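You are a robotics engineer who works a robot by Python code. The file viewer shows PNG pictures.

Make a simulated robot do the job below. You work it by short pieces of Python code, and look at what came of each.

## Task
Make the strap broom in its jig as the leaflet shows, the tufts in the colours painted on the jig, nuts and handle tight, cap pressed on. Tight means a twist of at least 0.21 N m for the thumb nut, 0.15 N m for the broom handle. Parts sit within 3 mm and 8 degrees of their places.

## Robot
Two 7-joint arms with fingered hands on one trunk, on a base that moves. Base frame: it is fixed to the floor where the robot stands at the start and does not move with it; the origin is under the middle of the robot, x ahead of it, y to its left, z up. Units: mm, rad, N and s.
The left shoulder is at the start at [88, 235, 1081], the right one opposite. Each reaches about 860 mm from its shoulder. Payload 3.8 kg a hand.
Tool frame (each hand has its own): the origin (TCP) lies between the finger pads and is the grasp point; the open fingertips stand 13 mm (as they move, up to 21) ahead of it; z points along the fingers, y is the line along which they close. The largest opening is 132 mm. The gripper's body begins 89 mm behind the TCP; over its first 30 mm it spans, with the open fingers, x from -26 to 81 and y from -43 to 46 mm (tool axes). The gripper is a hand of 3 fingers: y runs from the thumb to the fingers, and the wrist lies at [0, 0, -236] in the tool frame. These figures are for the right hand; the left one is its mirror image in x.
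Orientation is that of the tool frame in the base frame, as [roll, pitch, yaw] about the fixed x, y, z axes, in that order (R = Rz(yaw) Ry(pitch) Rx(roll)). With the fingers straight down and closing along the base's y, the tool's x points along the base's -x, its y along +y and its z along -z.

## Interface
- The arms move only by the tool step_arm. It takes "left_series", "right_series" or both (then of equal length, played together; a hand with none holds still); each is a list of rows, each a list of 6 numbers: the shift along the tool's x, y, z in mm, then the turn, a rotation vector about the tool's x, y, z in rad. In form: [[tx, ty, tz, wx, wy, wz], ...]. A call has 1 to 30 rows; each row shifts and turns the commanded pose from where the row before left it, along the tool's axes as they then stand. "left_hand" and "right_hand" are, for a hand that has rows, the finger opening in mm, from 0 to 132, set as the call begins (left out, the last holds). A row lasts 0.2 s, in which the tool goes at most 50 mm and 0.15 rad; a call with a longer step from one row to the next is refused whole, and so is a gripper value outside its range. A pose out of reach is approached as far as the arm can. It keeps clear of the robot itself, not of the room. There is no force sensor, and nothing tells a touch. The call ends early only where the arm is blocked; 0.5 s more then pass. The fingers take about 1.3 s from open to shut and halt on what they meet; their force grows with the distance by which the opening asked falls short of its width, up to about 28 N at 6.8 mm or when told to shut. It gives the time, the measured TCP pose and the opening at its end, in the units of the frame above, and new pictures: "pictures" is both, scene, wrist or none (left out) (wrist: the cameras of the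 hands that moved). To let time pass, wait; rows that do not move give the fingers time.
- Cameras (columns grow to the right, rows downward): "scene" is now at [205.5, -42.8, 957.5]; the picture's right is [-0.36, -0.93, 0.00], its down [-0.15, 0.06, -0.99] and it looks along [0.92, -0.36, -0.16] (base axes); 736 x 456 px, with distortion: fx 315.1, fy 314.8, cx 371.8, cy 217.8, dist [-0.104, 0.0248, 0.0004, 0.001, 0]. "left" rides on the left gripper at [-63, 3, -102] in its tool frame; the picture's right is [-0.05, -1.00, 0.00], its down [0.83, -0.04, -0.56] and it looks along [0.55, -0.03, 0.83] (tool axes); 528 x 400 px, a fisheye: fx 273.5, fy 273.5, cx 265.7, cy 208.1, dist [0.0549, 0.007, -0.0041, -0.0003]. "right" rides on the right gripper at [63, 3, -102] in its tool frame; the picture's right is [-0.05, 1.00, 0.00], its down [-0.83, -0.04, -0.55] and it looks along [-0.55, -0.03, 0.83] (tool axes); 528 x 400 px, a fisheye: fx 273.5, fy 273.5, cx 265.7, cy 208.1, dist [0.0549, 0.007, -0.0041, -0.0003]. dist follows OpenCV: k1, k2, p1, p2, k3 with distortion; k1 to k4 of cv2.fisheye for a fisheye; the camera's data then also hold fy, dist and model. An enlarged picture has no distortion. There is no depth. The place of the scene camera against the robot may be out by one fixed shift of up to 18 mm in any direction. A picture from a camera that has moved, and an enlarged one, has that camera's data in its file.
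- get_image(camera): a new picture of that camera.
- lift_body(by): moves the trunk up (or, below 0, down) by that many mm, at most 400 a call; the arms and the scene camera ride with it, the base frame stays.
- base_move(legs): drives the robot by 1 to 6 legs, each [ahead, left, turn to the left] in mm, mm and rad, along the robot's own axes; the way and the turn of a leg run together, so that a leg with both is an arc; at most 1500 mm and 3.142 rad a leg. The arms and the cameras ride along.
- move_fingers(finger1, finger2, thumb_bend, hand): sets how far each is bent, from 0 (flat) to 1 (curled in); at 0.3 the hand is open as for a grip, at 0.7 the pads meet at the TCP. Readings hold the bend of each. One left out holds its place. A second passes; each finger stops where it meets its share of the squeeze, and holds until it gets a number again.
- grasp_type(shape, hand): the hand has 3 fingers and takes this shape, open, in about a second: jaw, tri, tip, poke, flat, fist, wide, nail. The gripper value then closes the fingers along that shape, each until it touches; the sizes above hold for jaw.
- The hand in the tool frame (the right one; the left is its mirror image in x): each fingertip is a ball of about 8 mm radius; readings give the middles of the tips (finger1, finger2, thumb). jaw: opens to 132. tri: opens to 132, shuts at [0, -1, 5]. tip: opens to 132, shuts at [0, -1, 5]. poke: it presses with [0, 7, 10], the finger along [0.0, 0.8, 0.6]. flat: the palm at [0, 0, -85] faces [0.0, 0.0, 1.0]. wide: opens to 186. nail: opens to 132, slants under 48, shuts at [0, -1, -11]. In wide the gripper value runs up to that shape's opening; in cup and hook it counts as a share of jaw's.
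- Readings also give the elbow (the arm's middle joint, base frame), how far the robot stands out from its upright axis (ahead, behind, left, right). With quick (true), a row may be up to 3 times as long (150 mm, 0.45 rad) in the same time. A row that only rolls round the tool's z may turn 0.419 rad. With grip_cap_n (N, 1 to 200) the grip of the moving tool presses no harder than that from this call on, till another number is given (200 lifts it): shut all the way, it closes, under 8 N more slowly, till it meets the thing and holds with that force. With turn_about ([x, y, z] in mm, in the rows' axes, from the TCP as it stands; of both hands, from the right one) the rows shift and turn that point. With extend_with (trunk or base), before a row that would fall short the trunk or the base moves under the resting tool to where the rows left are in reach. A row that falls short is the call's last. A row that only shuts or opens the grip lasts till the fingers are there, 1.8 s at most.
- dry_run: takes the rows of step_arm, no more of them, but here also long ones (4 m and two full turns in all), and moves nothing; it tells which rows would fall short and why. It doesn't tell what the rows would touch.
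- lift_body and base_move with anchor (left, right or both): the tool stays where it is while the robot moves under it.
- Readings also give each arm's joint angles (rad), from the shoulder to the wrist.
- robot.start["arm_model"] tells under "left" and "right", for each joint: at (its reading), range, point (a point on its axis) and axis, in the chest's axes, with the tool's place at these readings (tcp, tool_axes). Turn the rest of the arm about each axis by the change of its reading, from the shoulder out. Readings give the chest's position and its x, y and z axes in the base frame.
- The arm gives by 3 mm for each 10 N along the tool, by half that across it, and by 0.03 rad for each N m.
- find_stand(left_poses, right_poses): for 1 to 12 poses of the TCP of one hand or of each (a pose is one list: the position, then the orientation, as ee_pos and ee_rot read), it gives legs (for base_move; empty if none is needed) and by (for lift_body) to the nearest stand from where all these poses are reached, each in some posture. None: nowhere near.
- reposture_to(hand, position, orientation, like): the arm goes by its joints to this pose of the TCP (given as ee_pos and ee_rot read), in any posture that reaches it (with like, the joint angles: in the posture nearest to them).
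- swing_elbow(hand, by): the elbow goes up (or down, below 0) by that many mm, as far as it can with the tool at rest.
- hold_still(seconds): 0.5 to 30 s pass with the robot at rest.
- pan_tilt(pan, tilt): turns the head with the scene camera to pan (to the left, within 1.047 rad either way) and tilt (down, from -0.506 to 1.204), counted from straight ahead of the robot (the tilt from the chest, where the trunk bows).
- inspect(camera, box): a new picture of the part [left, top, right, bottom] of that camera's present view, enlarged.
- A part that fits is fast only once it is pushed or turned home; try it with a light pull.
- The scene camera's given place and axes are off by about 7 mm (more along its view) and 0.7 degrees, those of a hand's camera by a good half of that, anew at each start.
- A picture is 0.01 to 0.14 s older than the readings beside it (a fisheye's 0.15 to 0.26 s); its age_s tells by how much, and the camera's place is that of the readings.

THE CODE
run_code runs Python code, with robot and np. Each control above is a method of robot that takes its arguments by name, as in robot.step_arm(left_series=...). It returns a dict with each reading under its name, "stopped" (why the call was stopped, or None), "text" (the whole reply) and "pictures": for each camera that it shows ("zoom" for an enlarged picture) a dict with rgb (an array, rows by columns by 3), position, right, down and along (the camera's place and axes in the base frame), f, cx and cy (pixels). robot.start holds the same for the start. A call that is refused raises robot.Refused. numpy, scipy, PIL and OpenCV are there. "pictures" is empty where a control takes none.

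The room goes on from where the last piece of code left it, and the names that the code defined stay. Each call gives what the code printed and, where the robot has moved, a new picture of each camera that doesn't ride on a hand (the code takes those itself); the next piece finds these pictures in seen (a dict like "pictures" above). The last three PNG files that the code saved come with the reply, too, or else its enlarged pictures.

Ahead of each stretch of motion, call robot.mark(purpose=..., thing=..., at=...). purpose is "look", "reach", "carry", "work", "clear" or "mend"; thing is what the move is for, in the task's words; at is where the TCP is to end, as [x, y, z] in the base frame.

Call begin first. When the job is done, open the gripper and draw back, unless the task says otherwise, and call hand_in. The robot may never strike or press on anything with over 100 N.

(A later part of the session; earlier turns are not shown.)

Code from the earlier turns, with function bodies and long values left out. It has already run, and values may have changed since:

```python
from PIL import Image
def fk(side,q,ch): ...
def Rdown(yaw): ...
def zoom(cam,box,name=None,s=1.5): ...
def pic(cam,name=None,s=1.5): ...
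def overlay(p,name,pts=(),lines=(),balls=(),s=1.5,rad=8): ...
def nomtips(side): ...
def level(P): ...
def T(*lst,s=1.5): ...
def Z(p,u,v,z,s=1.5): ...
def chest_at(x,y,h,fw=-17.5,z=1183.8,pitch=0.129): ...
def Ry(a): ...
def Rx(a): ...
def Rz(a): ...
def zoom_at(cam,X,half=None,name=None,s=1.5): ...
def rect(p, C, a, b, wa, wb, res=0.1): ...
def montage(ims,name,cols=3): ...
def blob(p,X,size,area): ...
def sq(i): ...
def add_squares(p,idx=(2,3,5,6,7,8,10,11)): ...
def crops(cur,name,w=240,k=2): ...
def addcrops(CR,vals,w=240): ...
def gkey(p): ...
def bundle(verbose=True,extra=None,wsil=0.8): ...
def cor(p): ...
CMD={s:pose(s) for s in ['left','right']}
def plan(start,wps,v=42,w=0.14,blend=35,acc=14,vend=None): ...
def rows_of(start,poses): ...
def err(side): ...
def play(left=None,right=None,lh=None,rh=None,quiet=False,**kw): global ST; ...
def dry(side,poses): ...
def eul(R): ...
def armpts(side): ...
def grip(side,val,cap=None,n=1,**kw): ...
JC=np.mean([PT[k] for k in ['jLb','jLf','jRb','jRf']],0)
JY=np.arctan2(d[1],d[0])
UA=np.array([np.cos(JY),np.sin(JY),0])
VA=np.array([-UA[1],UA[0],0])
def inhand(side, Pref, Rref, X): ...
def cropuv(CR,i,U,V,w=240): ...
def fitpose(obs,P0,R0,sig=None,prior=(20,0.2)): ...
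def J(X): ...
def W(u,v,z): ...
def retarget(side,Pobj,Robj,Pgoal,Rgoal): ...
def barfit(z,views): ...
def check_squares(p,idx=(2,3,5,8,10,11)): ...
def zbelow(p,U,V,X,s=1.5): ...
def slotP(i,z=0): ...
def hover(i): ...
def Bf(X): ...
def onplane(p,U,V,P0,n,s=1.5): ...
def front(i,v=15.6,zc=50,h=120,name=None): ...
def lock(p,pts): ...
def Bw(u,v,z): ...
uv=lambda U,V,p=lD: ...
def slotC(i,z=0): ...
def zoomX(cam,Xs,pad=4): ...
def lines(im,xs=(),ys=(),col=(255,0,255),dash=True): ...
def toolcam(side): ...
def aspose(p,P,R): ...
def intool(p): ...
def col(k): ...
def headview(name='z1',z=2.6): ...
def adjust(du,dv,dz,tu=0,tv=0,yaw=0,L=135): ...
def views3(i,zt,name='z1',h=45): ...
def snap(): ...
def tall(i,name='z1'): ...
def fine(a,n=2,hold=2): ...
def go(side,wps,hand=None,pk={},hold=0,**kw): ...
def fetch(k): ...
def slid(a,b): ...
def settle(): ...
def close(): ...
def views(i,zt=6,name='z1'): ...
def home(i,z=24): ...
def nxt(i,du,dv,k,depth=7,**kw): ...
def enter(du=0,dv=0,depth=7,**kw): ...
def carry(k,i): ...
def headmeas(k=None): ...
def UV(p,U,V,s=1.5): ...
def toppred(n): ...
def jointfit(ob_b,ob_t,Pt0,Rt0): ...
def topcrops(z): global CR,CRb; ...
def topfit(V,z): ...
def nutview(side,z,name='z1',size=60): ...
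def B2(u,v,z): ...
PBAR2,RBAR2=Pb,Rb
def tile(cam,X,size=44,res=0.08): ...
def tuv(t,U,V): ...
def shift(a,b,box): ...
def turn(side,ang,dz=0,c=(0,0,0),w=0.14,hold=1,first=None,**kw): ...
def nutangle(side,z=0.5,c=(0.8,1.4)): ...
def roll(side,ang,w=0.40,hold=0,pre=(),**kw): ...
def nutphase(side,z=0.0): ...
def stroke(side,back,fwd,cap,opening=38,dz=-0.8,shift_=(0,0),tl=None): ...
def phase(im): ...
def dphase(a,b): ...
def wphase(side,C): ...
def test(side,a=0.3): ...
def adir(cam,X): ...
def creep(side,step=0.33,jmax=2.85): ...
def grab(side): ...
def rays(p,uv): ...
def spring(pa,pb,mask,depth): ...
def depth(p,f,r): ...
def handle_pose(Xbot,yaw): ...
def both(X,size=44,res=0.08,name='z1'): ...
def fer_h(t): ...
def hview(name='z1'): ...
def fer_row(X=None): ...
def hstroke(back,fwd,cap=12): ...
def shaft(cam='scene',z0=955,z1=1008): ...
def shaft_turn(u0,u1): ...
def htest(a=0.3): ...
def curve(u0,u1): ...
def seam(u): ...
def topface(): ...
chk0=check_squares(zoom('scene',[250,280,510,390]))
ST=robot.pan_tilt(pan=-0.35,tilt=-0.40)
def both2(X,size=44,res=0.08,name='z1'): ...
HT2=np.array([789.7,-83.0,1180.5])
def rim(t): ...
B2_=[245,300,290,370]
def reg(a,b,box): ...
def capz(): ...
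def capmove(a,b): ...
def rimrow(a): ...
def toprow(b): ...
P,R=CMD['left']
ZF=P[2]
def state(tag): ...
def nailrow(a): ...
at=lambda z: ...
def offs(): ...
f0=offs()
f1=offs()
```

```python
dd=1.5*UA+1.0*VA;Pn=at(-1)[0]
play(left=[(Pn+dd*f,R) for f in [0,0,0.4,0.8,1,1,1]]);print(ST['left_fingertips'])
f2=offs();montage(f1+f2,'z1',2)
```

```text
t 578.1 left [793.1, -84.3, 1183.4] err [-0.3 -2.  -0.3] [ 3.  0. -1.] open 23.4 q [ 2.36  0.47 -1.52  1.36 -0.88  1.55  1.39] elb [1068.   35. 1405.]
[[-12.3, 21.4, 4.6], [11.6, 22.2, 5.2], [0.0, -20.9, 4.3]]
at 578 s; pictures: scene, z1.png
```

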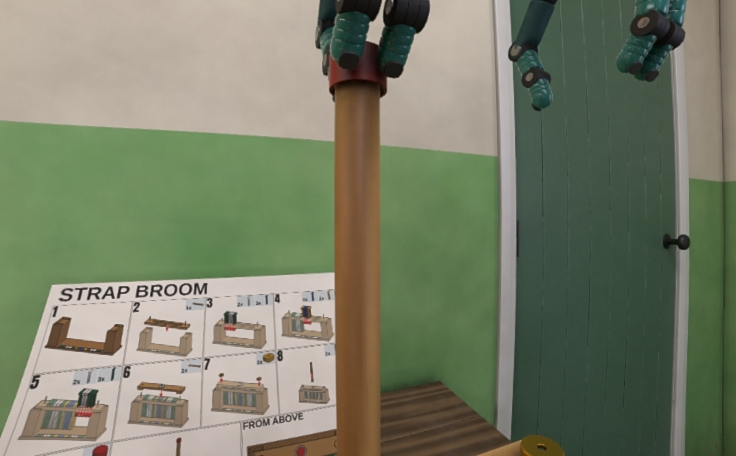

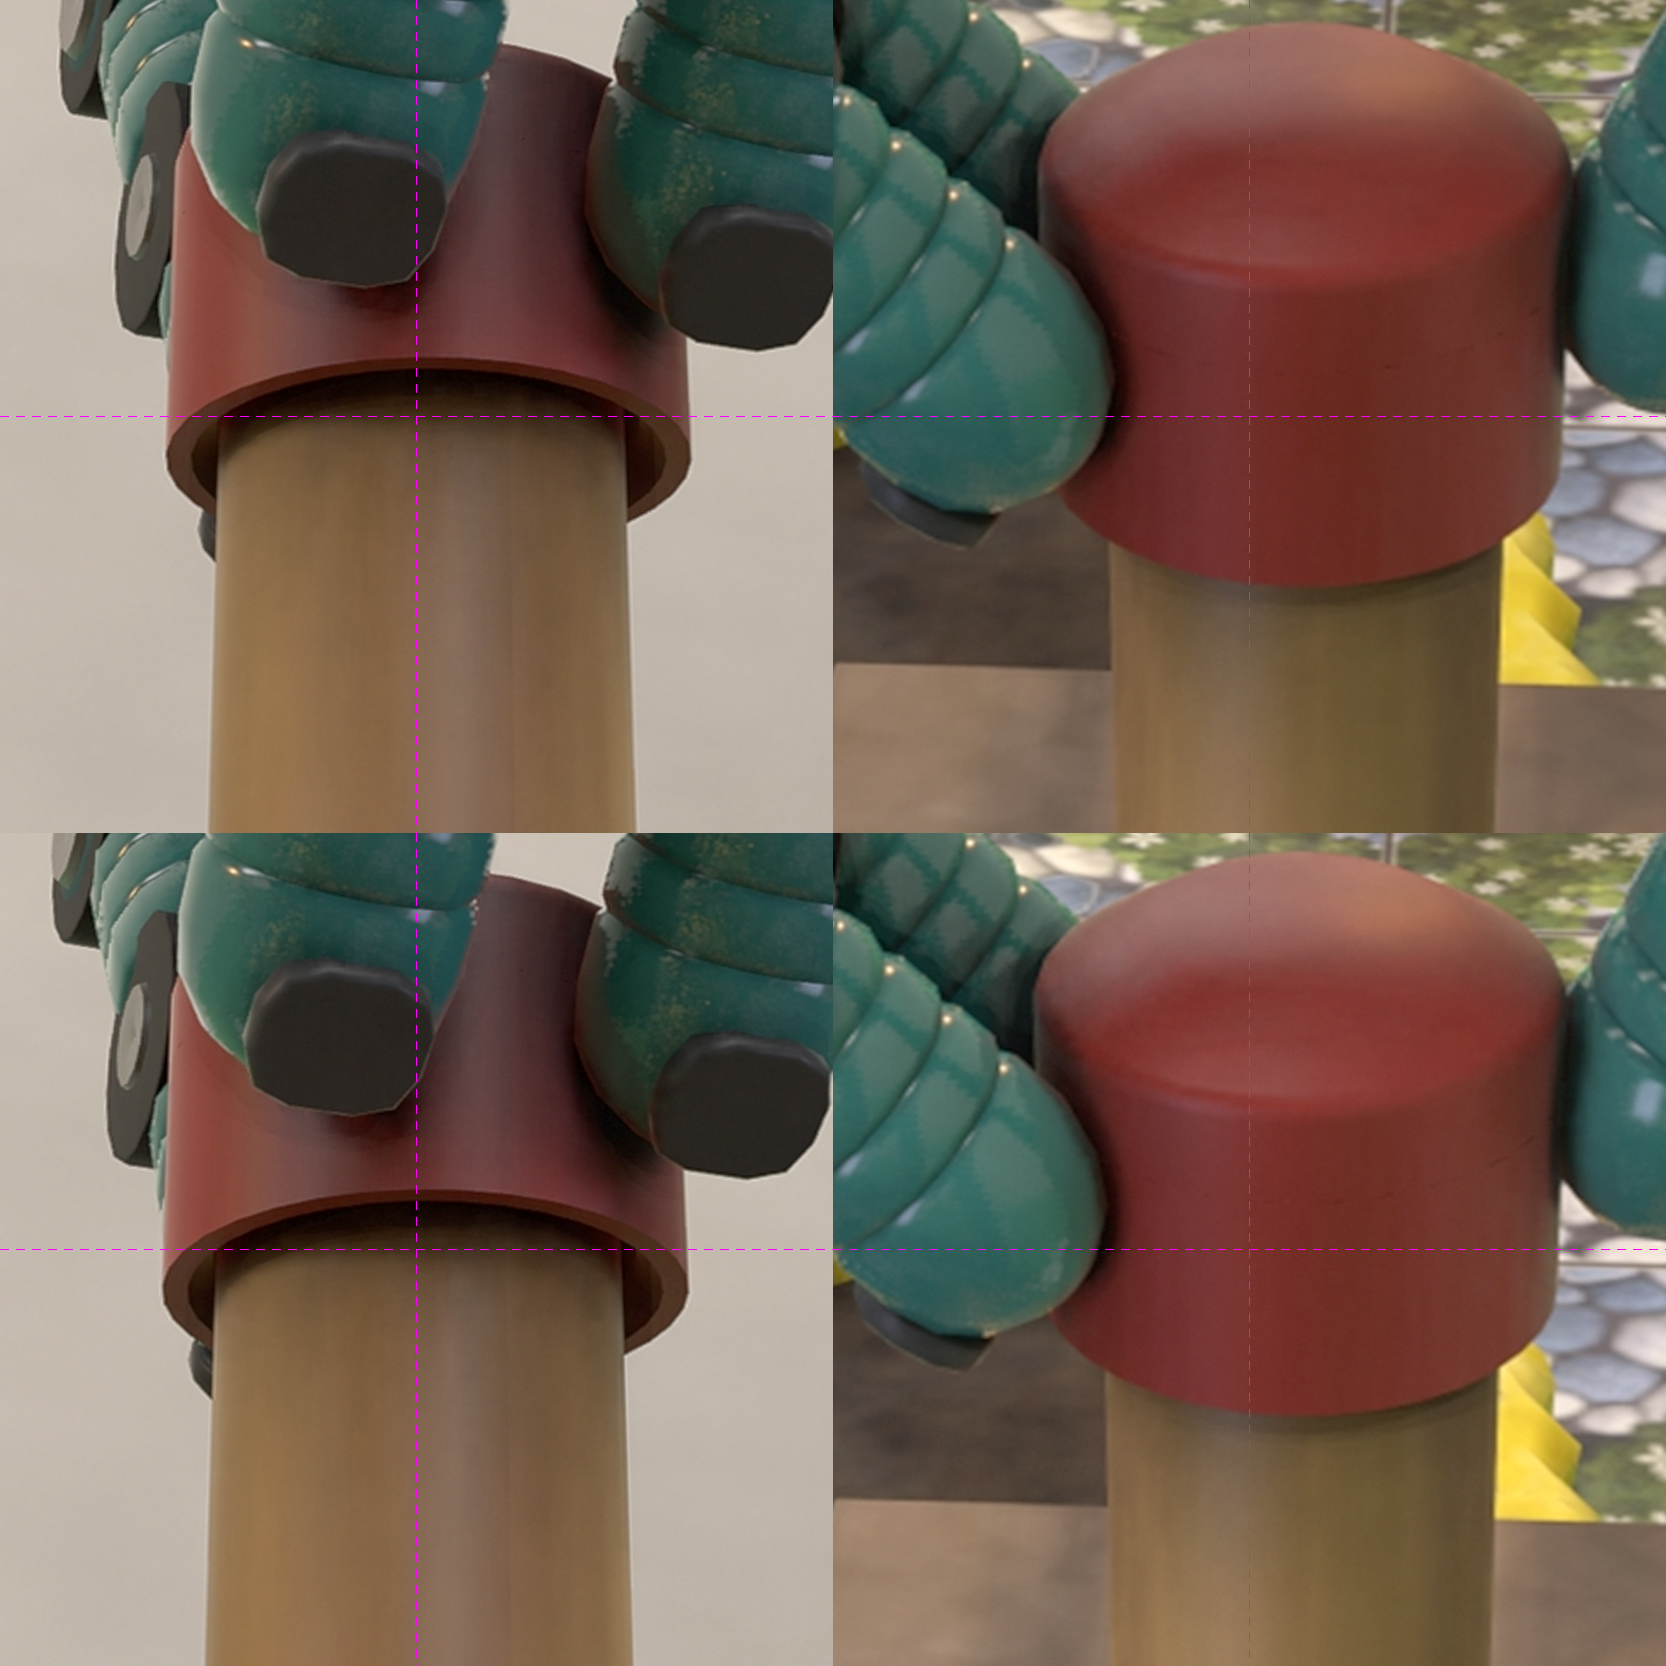

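```python
Pn2=CMD['left'][0];dd=1.6*VA
za2=zoom('right',B2_)['rgb']
play(left=[(Pn2+dd*f,R) for f in [0.4,0.8,1,1,1]]);print(ST['left_fingertips'])
f3=offs();montage(f2+f3,'z1',2)
print('background',reg(za2,zoom('right',B2_)['rgb'],(370,90,470,140)))
```

```text
t 579.2 left [792.4, -82.1, 1183.1] err [-0.8 -1.4 -0.6] [ 3.  0. -1.] open 23.3 q [ 2.36  0.47 -1.52  1.37 -0.88  1.55  1.39] elb [1066.   37. 1406.]
[[-12.3, 21.4, 4.6], [11.7, 20.1, 5.0], [0.0, -20.9, 4.3]]
background (array([0.19, 0.44]), 1.0)
at 579 s; pictures: scene, z1.png
```

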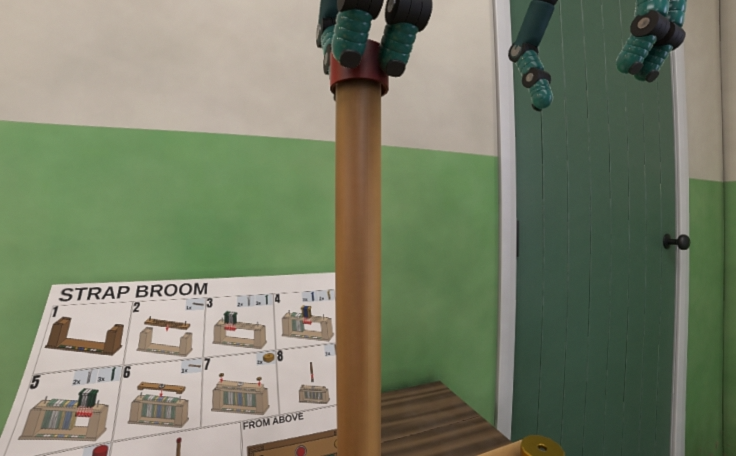

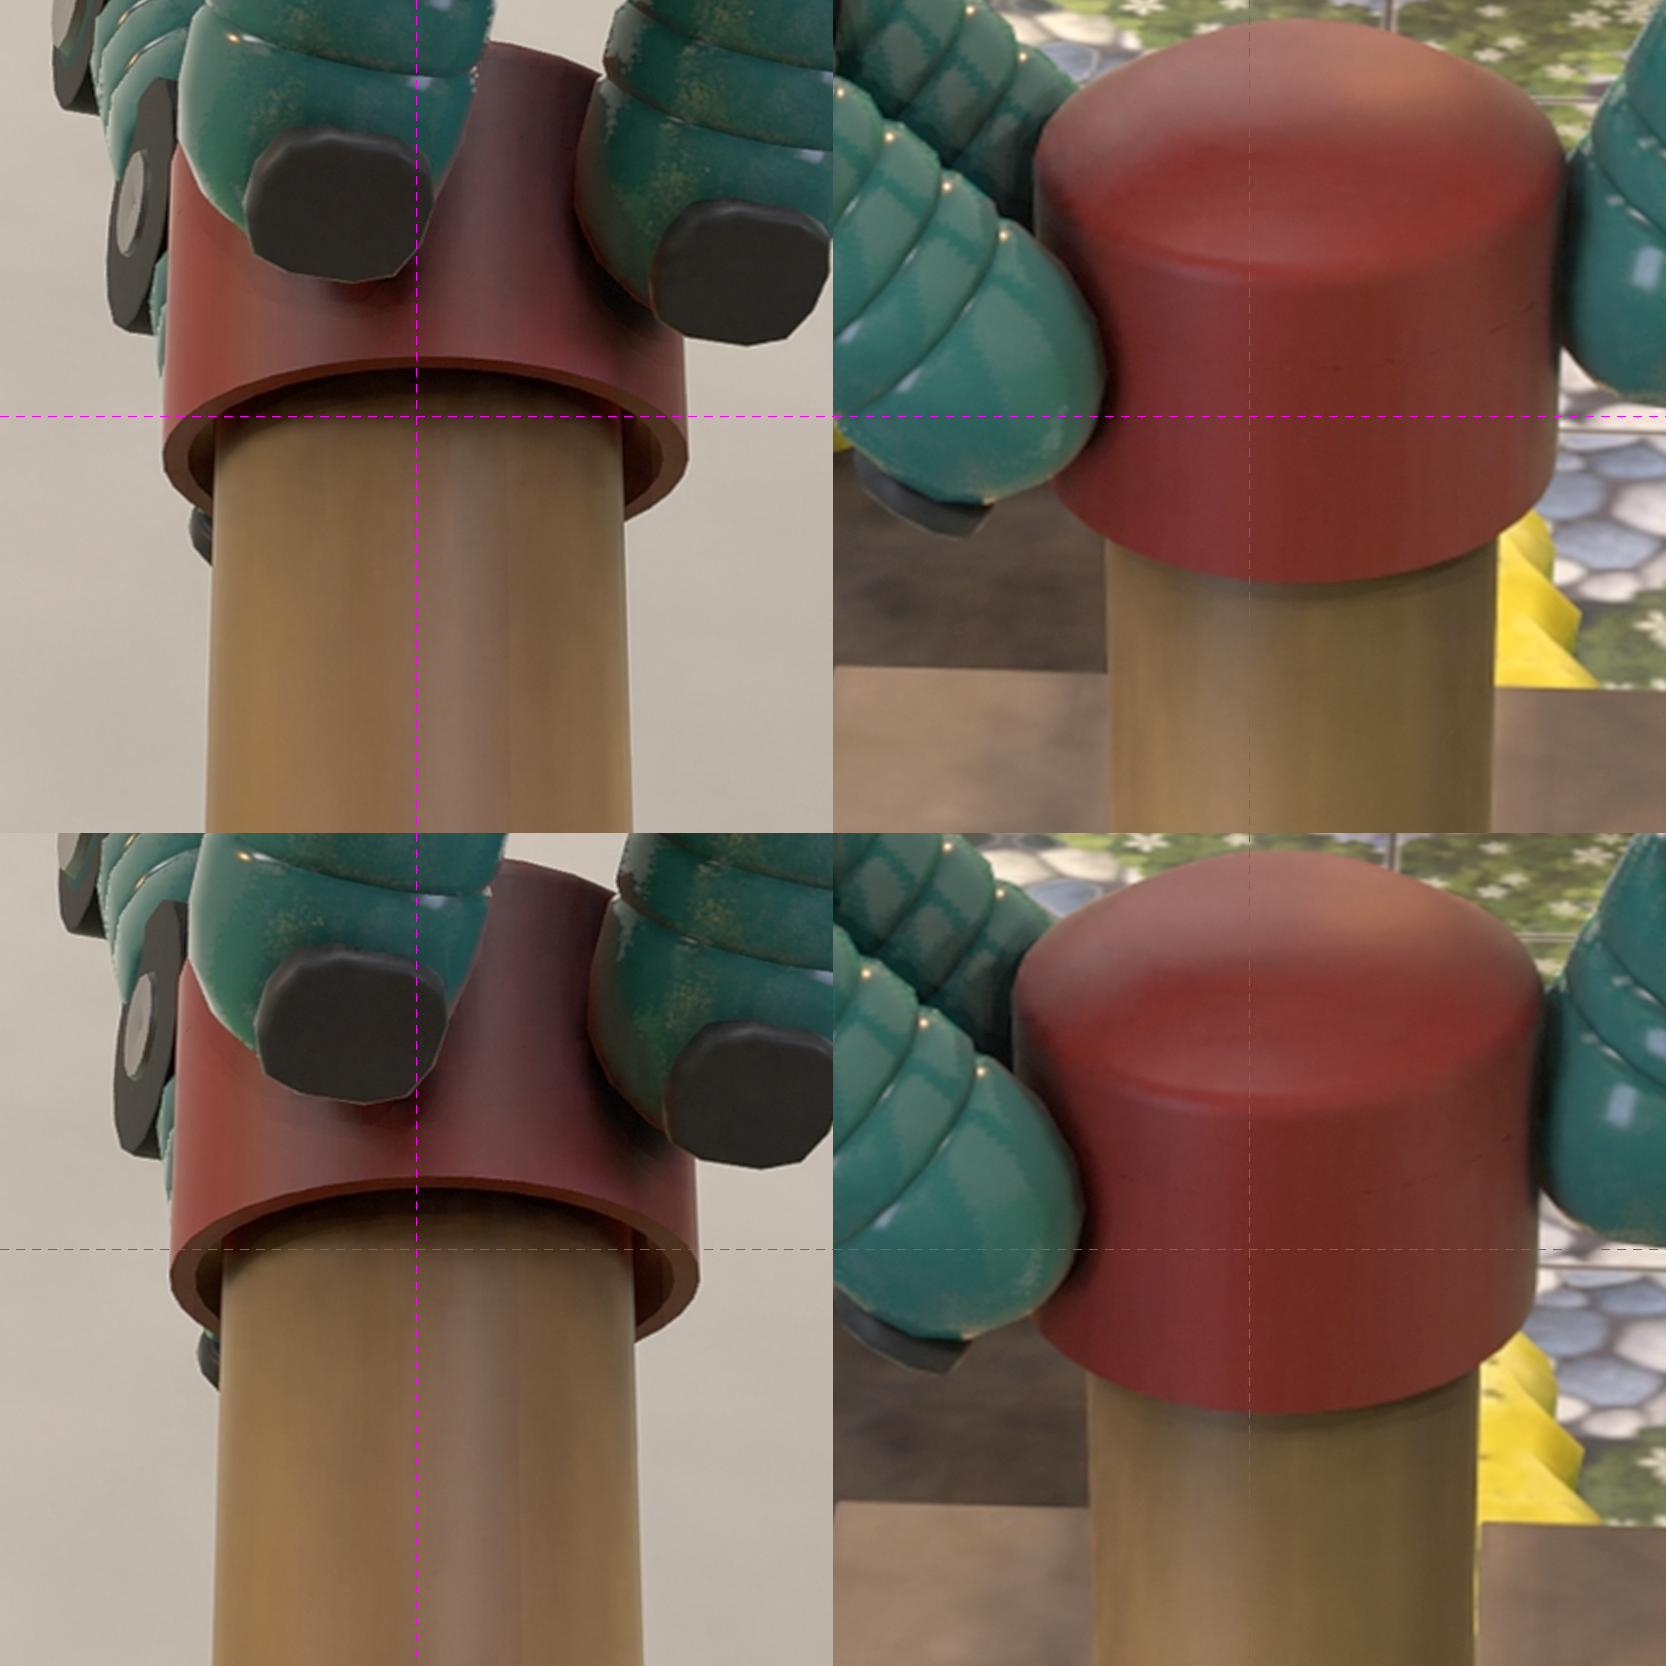

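```python
Pn3=CMD['left'][0];dd=-3.6*VA-1.0*UA
play(left=[(Pn3+dd*f,R) for f in [0.25,0.5,0.75,1,1,1]]);print(ST['left_fingertips'])
f4=offs();montage(f3+f4,'z1',2)
```

```text
t 580.5 left [791.7, -85.7, 1184.6] err [-0.9 -1.3  0.9] [ 3.  0. -1.] open 23.1 q [ 2.36  0.46 -1.52  1.35 -0.88  1.56  1.38] elb [1068.   36. 1402.]
[[-12.3, 21.4, 4.6], [11.7, 20.1, 5.0], [0.0, -20.9, 4.3]]
at 581 s; pictures: scene, z1.png
```

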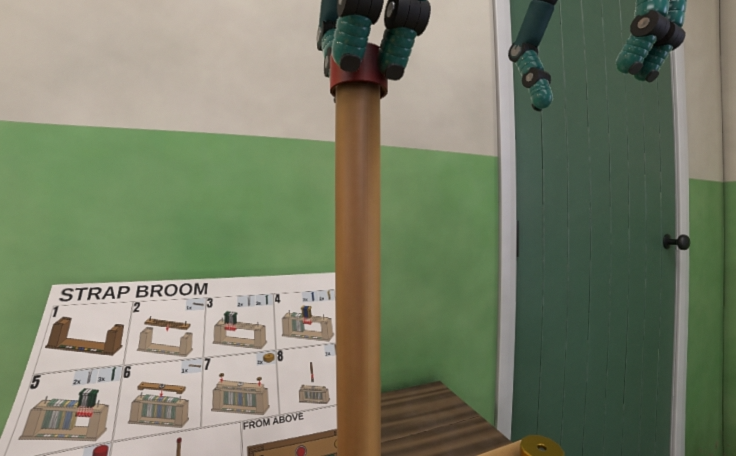

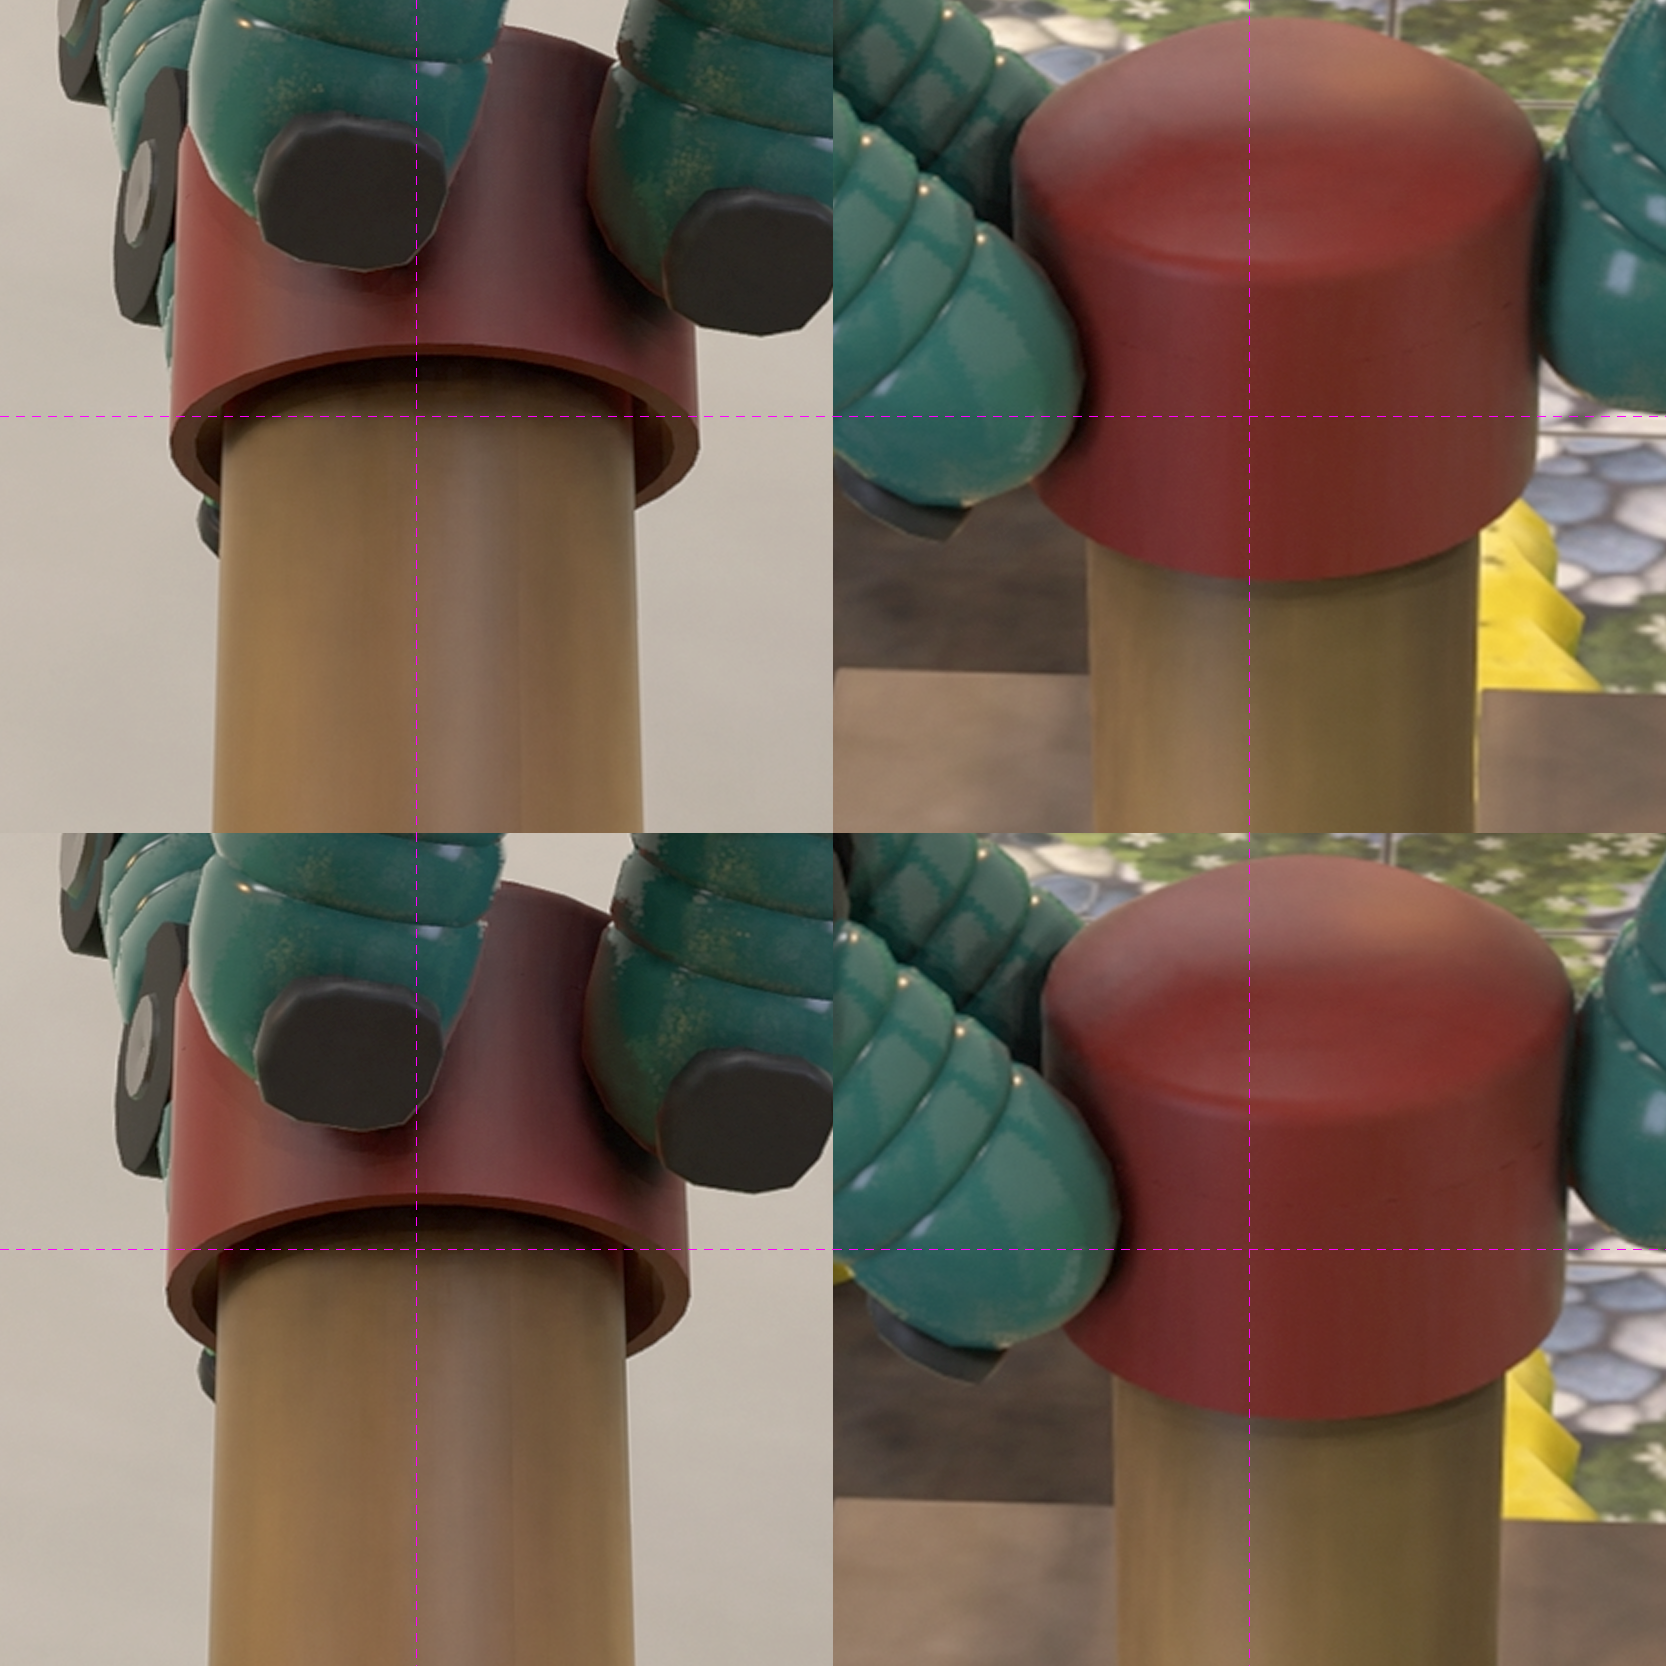

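```python
Pn4=CMD['left'][0]
s0=state('before')
play(left=[(Pn4+0.3*VA+[0,0,z],R) for z in [1,2.3,3.7,5,5,5]]);print(ST['left_fingertips'])
s1=state('after')
montage([s0[0][:,100:628],s1[0][:,100:628],s0[1],s1[1]],'z1',2)
```

```text
before cmd -1.0 err 0.9 scene 261 right 167 table [-1.37  1.97] washer-jig [-0.41  0.35] nut-jig [-1.35  0.51]
t 581.8 left [792.4, -84.4, 1188.4] err [-0.2 -0.3 -0.3] [ 3.  0. -1.] open 22.8 q [ 2.36  0.46 -1.51  1.34 -0.87  1.56  1.38] elb [1070.   37. 1408.]
[[-11.5, 20.0, 5.9], [11.5, 21.1, 5.9], [-0.4, -21.5, 4.8]]
after cmd 4.0 err -0.3 scene 258 right 166 table [-0.85  1.41] washer-jig [-0.5  -0.12] nut-jig [-1.46  0.45]
at 582 s; pictures: scene, z1.png
```

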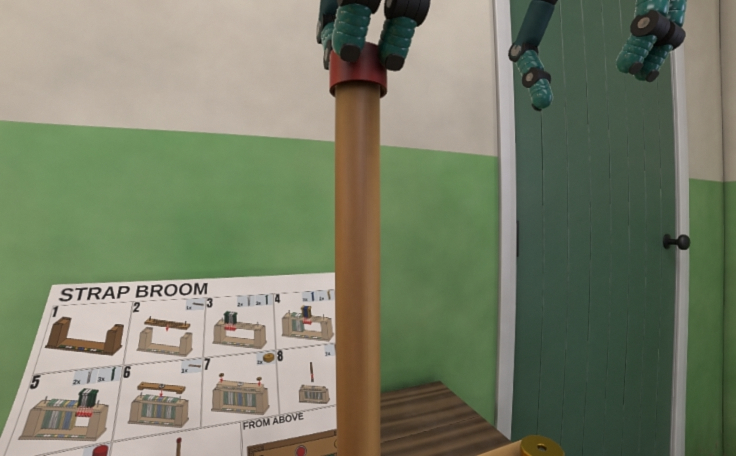

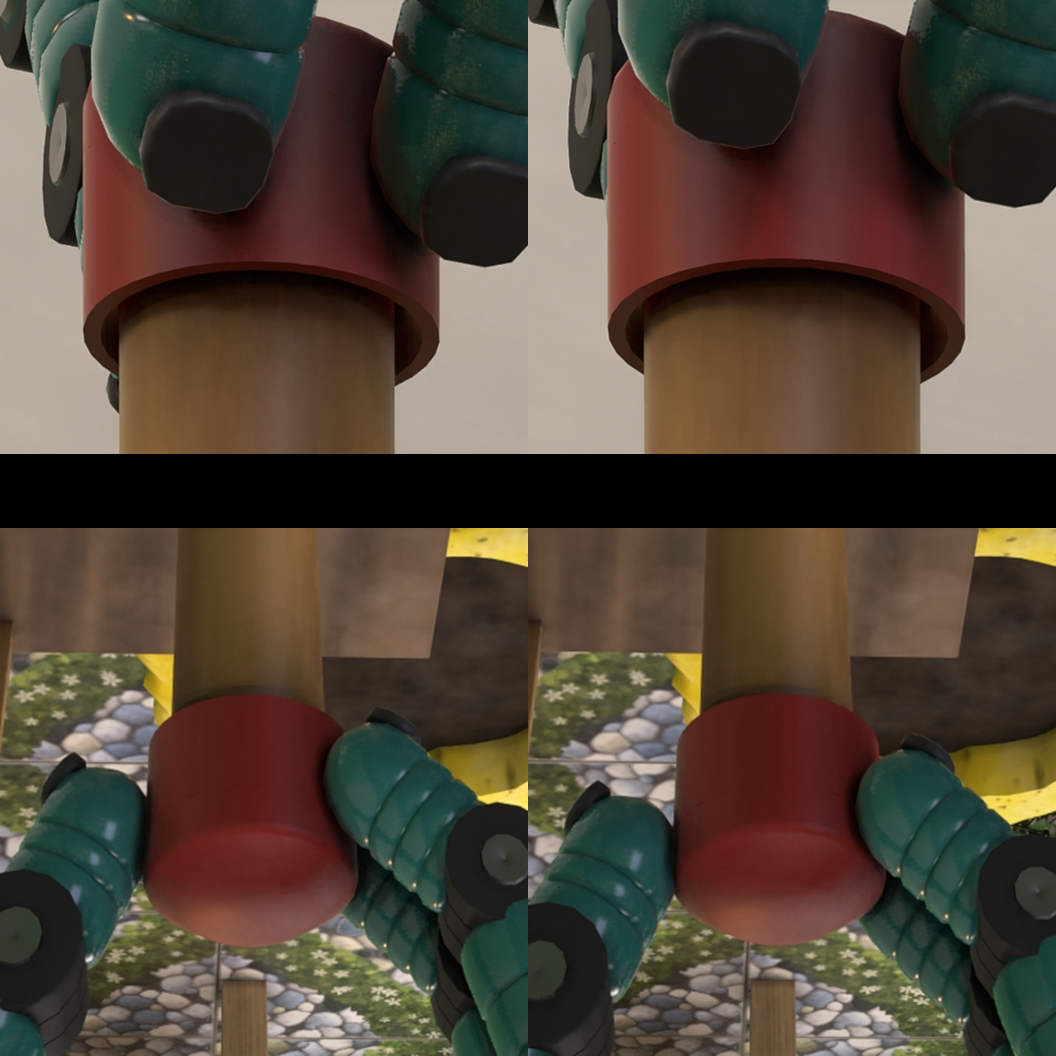

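```python
P1,R1=CMD['left'];Gl=np.array([990,-110,1205.])
robot.mark(purpose='clear',thing='red cap',at=Gl.tolist())
ps=[CMD['left']]*2+plan(CMD['left'],[(P1+[0,0,48],R1),(Gl,Rdown(0.05))],blend=[15,0],v=36,acc=12);dry('left',ps)
play(left=ps+[ps[-1]],lh=60,grip_cap_n=200)
a,b=capz();print(rimrow(a),toprow(b))
o=both2(HT2+[0,0,-3],56,0.08)
ST=robot.pan_tilt(pan=-0.3,tilt=0.72)
print(check_squares(zoom('scene',[250,280,510,390])),chk0)
montage([Image.fromarray(pic('left')['rgb']).resize((792,600)),Image.fromarray(pic('right')['rgb']).resize((792,600))],'z2',2)
zoom('scene',[80,90,630,420],'z3',2)
```

```text
every row is in reach
left fingertips at the last pose, as now bent (base frame): [[1000.0, -90.0, 1198.0], [976.0, -91.0, 1198.0], [990.0, -132.0, 1199.0]]
t 585.5 left [987.2, -110.1, 1203.7] err [-2.8 -0.1 -1.3] [0. 6. 1.] open 60.3 q [ 2.23  0.96 -1.51  1.61 -0.96  1.66  1.05] elb [1226.   66. 1397.]
283 165
[(2, [0.19, 0.02]), (3, [0.19, 0.02]), (5, [0.23, 0.04]), (8, [0.25, -0.04]), (10, [0.25, -0.06]), (11, [0.3, -0.05])] [(2, [0.12, 0.07]), (3, [0.13, 0.02]), (5, [0.18, 0.06]), (8, [0.18, -0.01]), (10, [0.21, -0.01]), (11, [0.22, -0.02])]
at 587 s; pictures: scene, z1.png, z2.png, z3.png
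```

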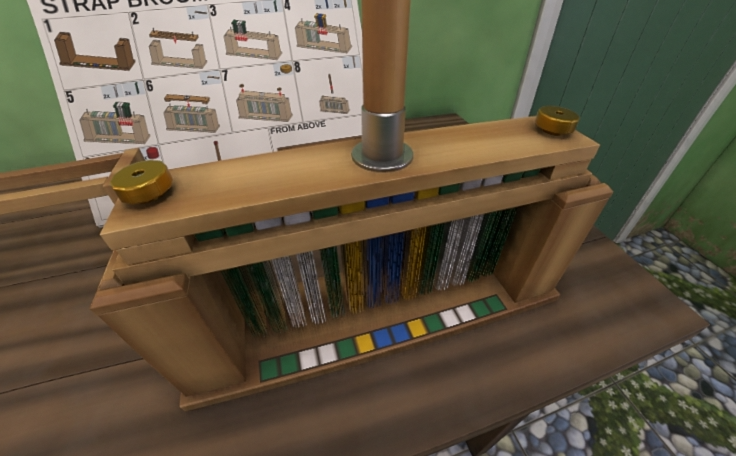

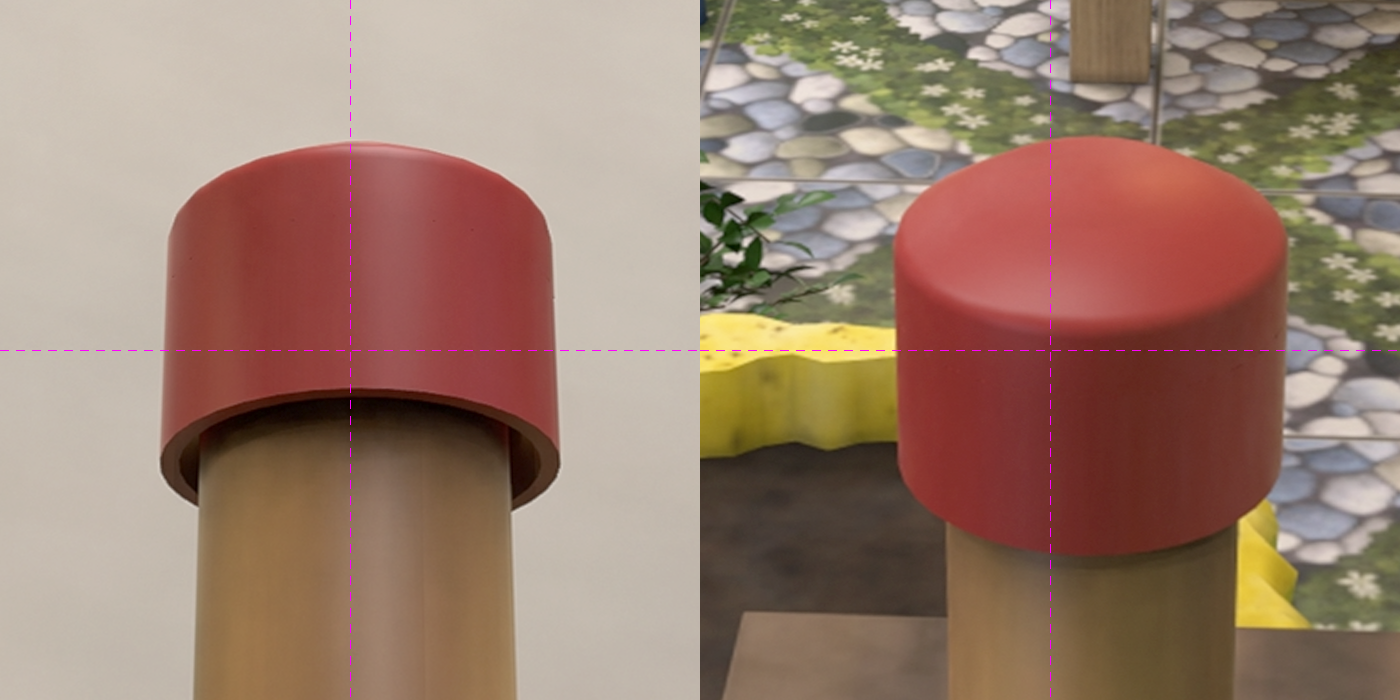

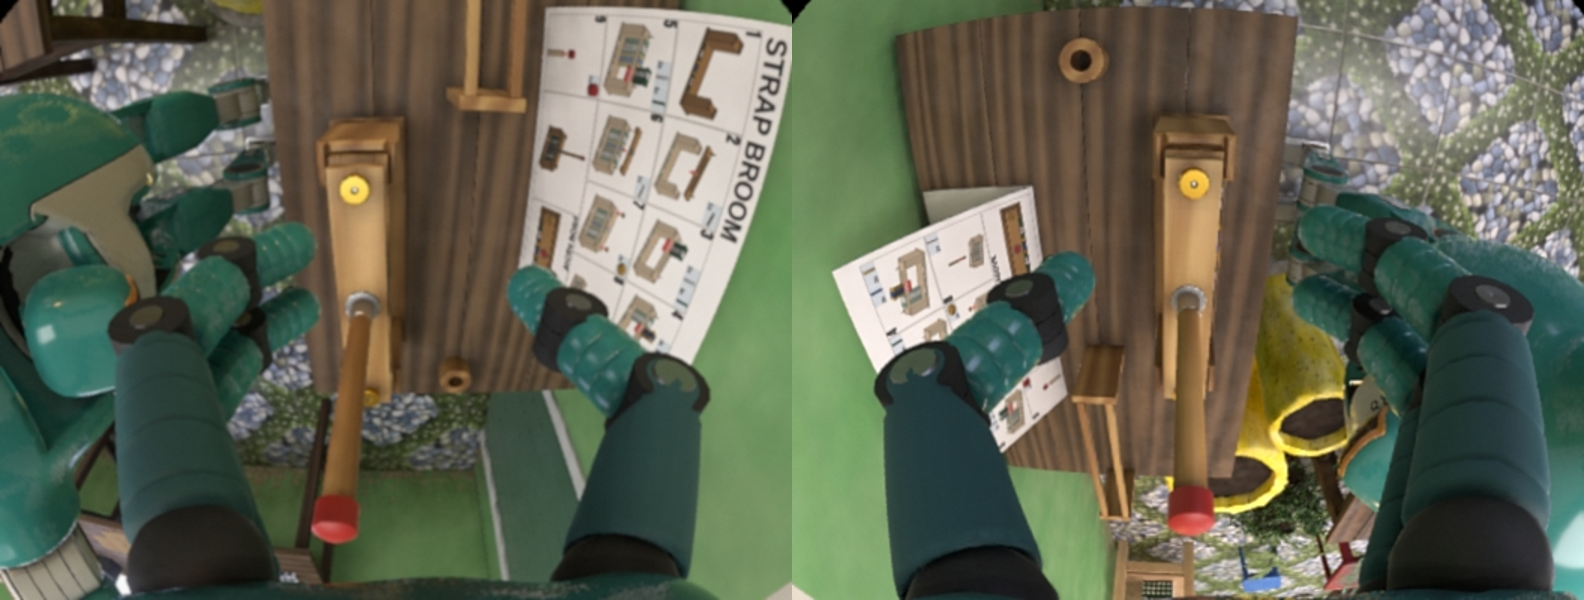

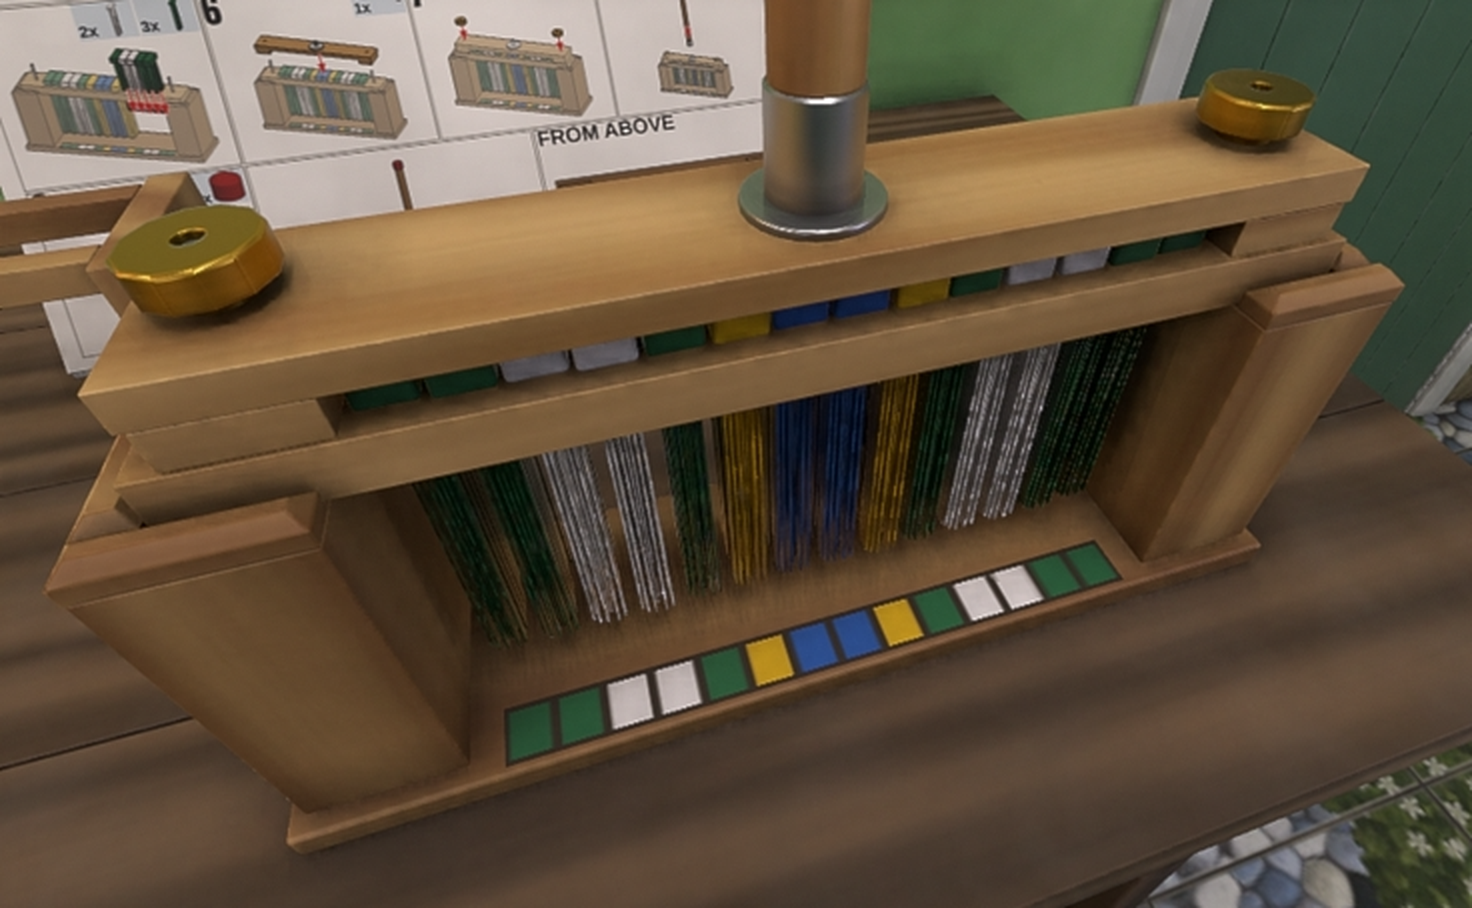

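```python
ims=[]
for cam,u in [('left',150),('right',-150)]:
    X=B2(u,0,0);p=zoomX(cam,[B2(u+a,b,c) for a in(-45,45) for b in(-45,45) for c in(-20,40)])
    ims.append(Image.fromarray(p['rgb']).resize((740,740)))
montage(ims,'z1',2)
tl=[]
for X in [B2(140,0,39),B2(0,0,26.3),B2(-140,0,39)]:
    t,_=tile('scene',X,50,0.1);tl.append(lines(t,xs=[250],ys=[250]));print(adir('scene',X))
montage(tl,'z2',3);print(PBAR2,JC,eul(RBAR2),JY)
```

```text
(array([-0.9 , -0.43,  0.  ]), np.float64(25.301477463425233))
(array([-0.94,  0.33,  0.  ]), np.float64(29.425693328551056))
(array([-0.65,  0.76,  0.  ]), np.float64(18.694292948694045))
[789.42 -81.39 892.62] [789.2 -81.7 875.2] [-0.0002420672196817228, 0.0005014501010376371, 0.10792854467042676] 0.10956954250528338
at 587 s; pictures: z1.png, z2.png
```

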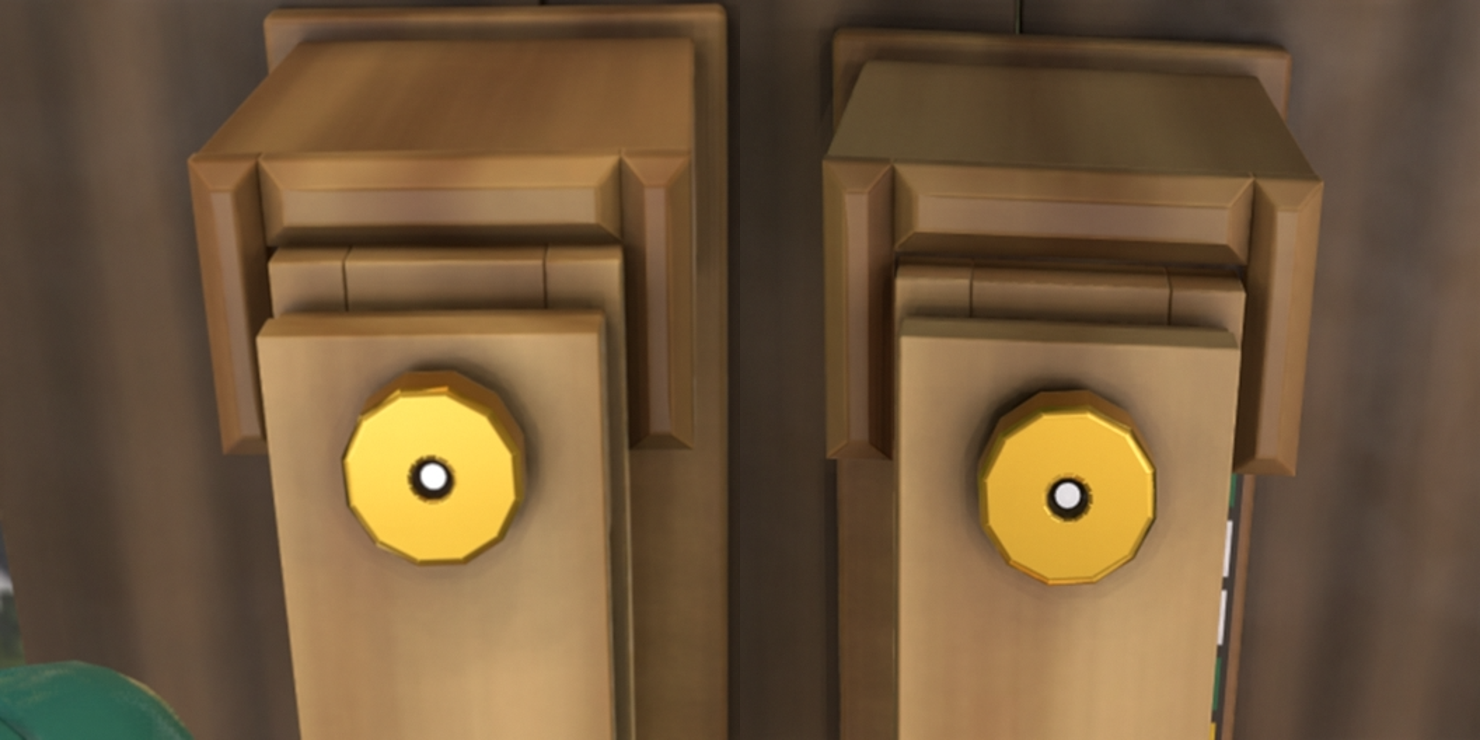

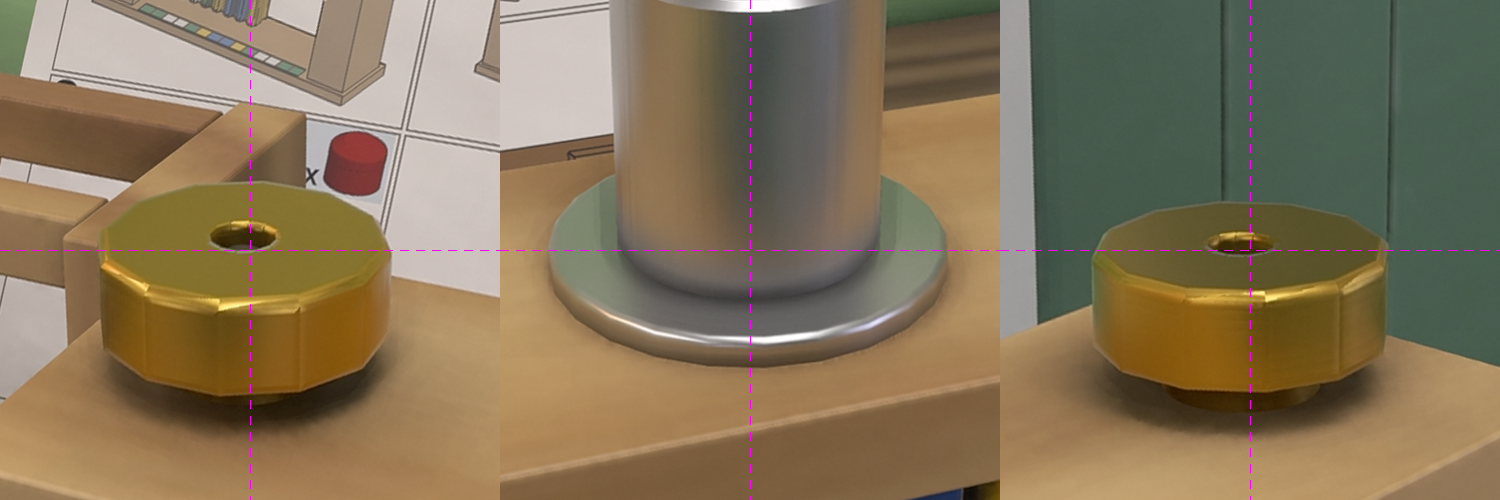

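Request:
hand_in()

```text
Handed in.
```

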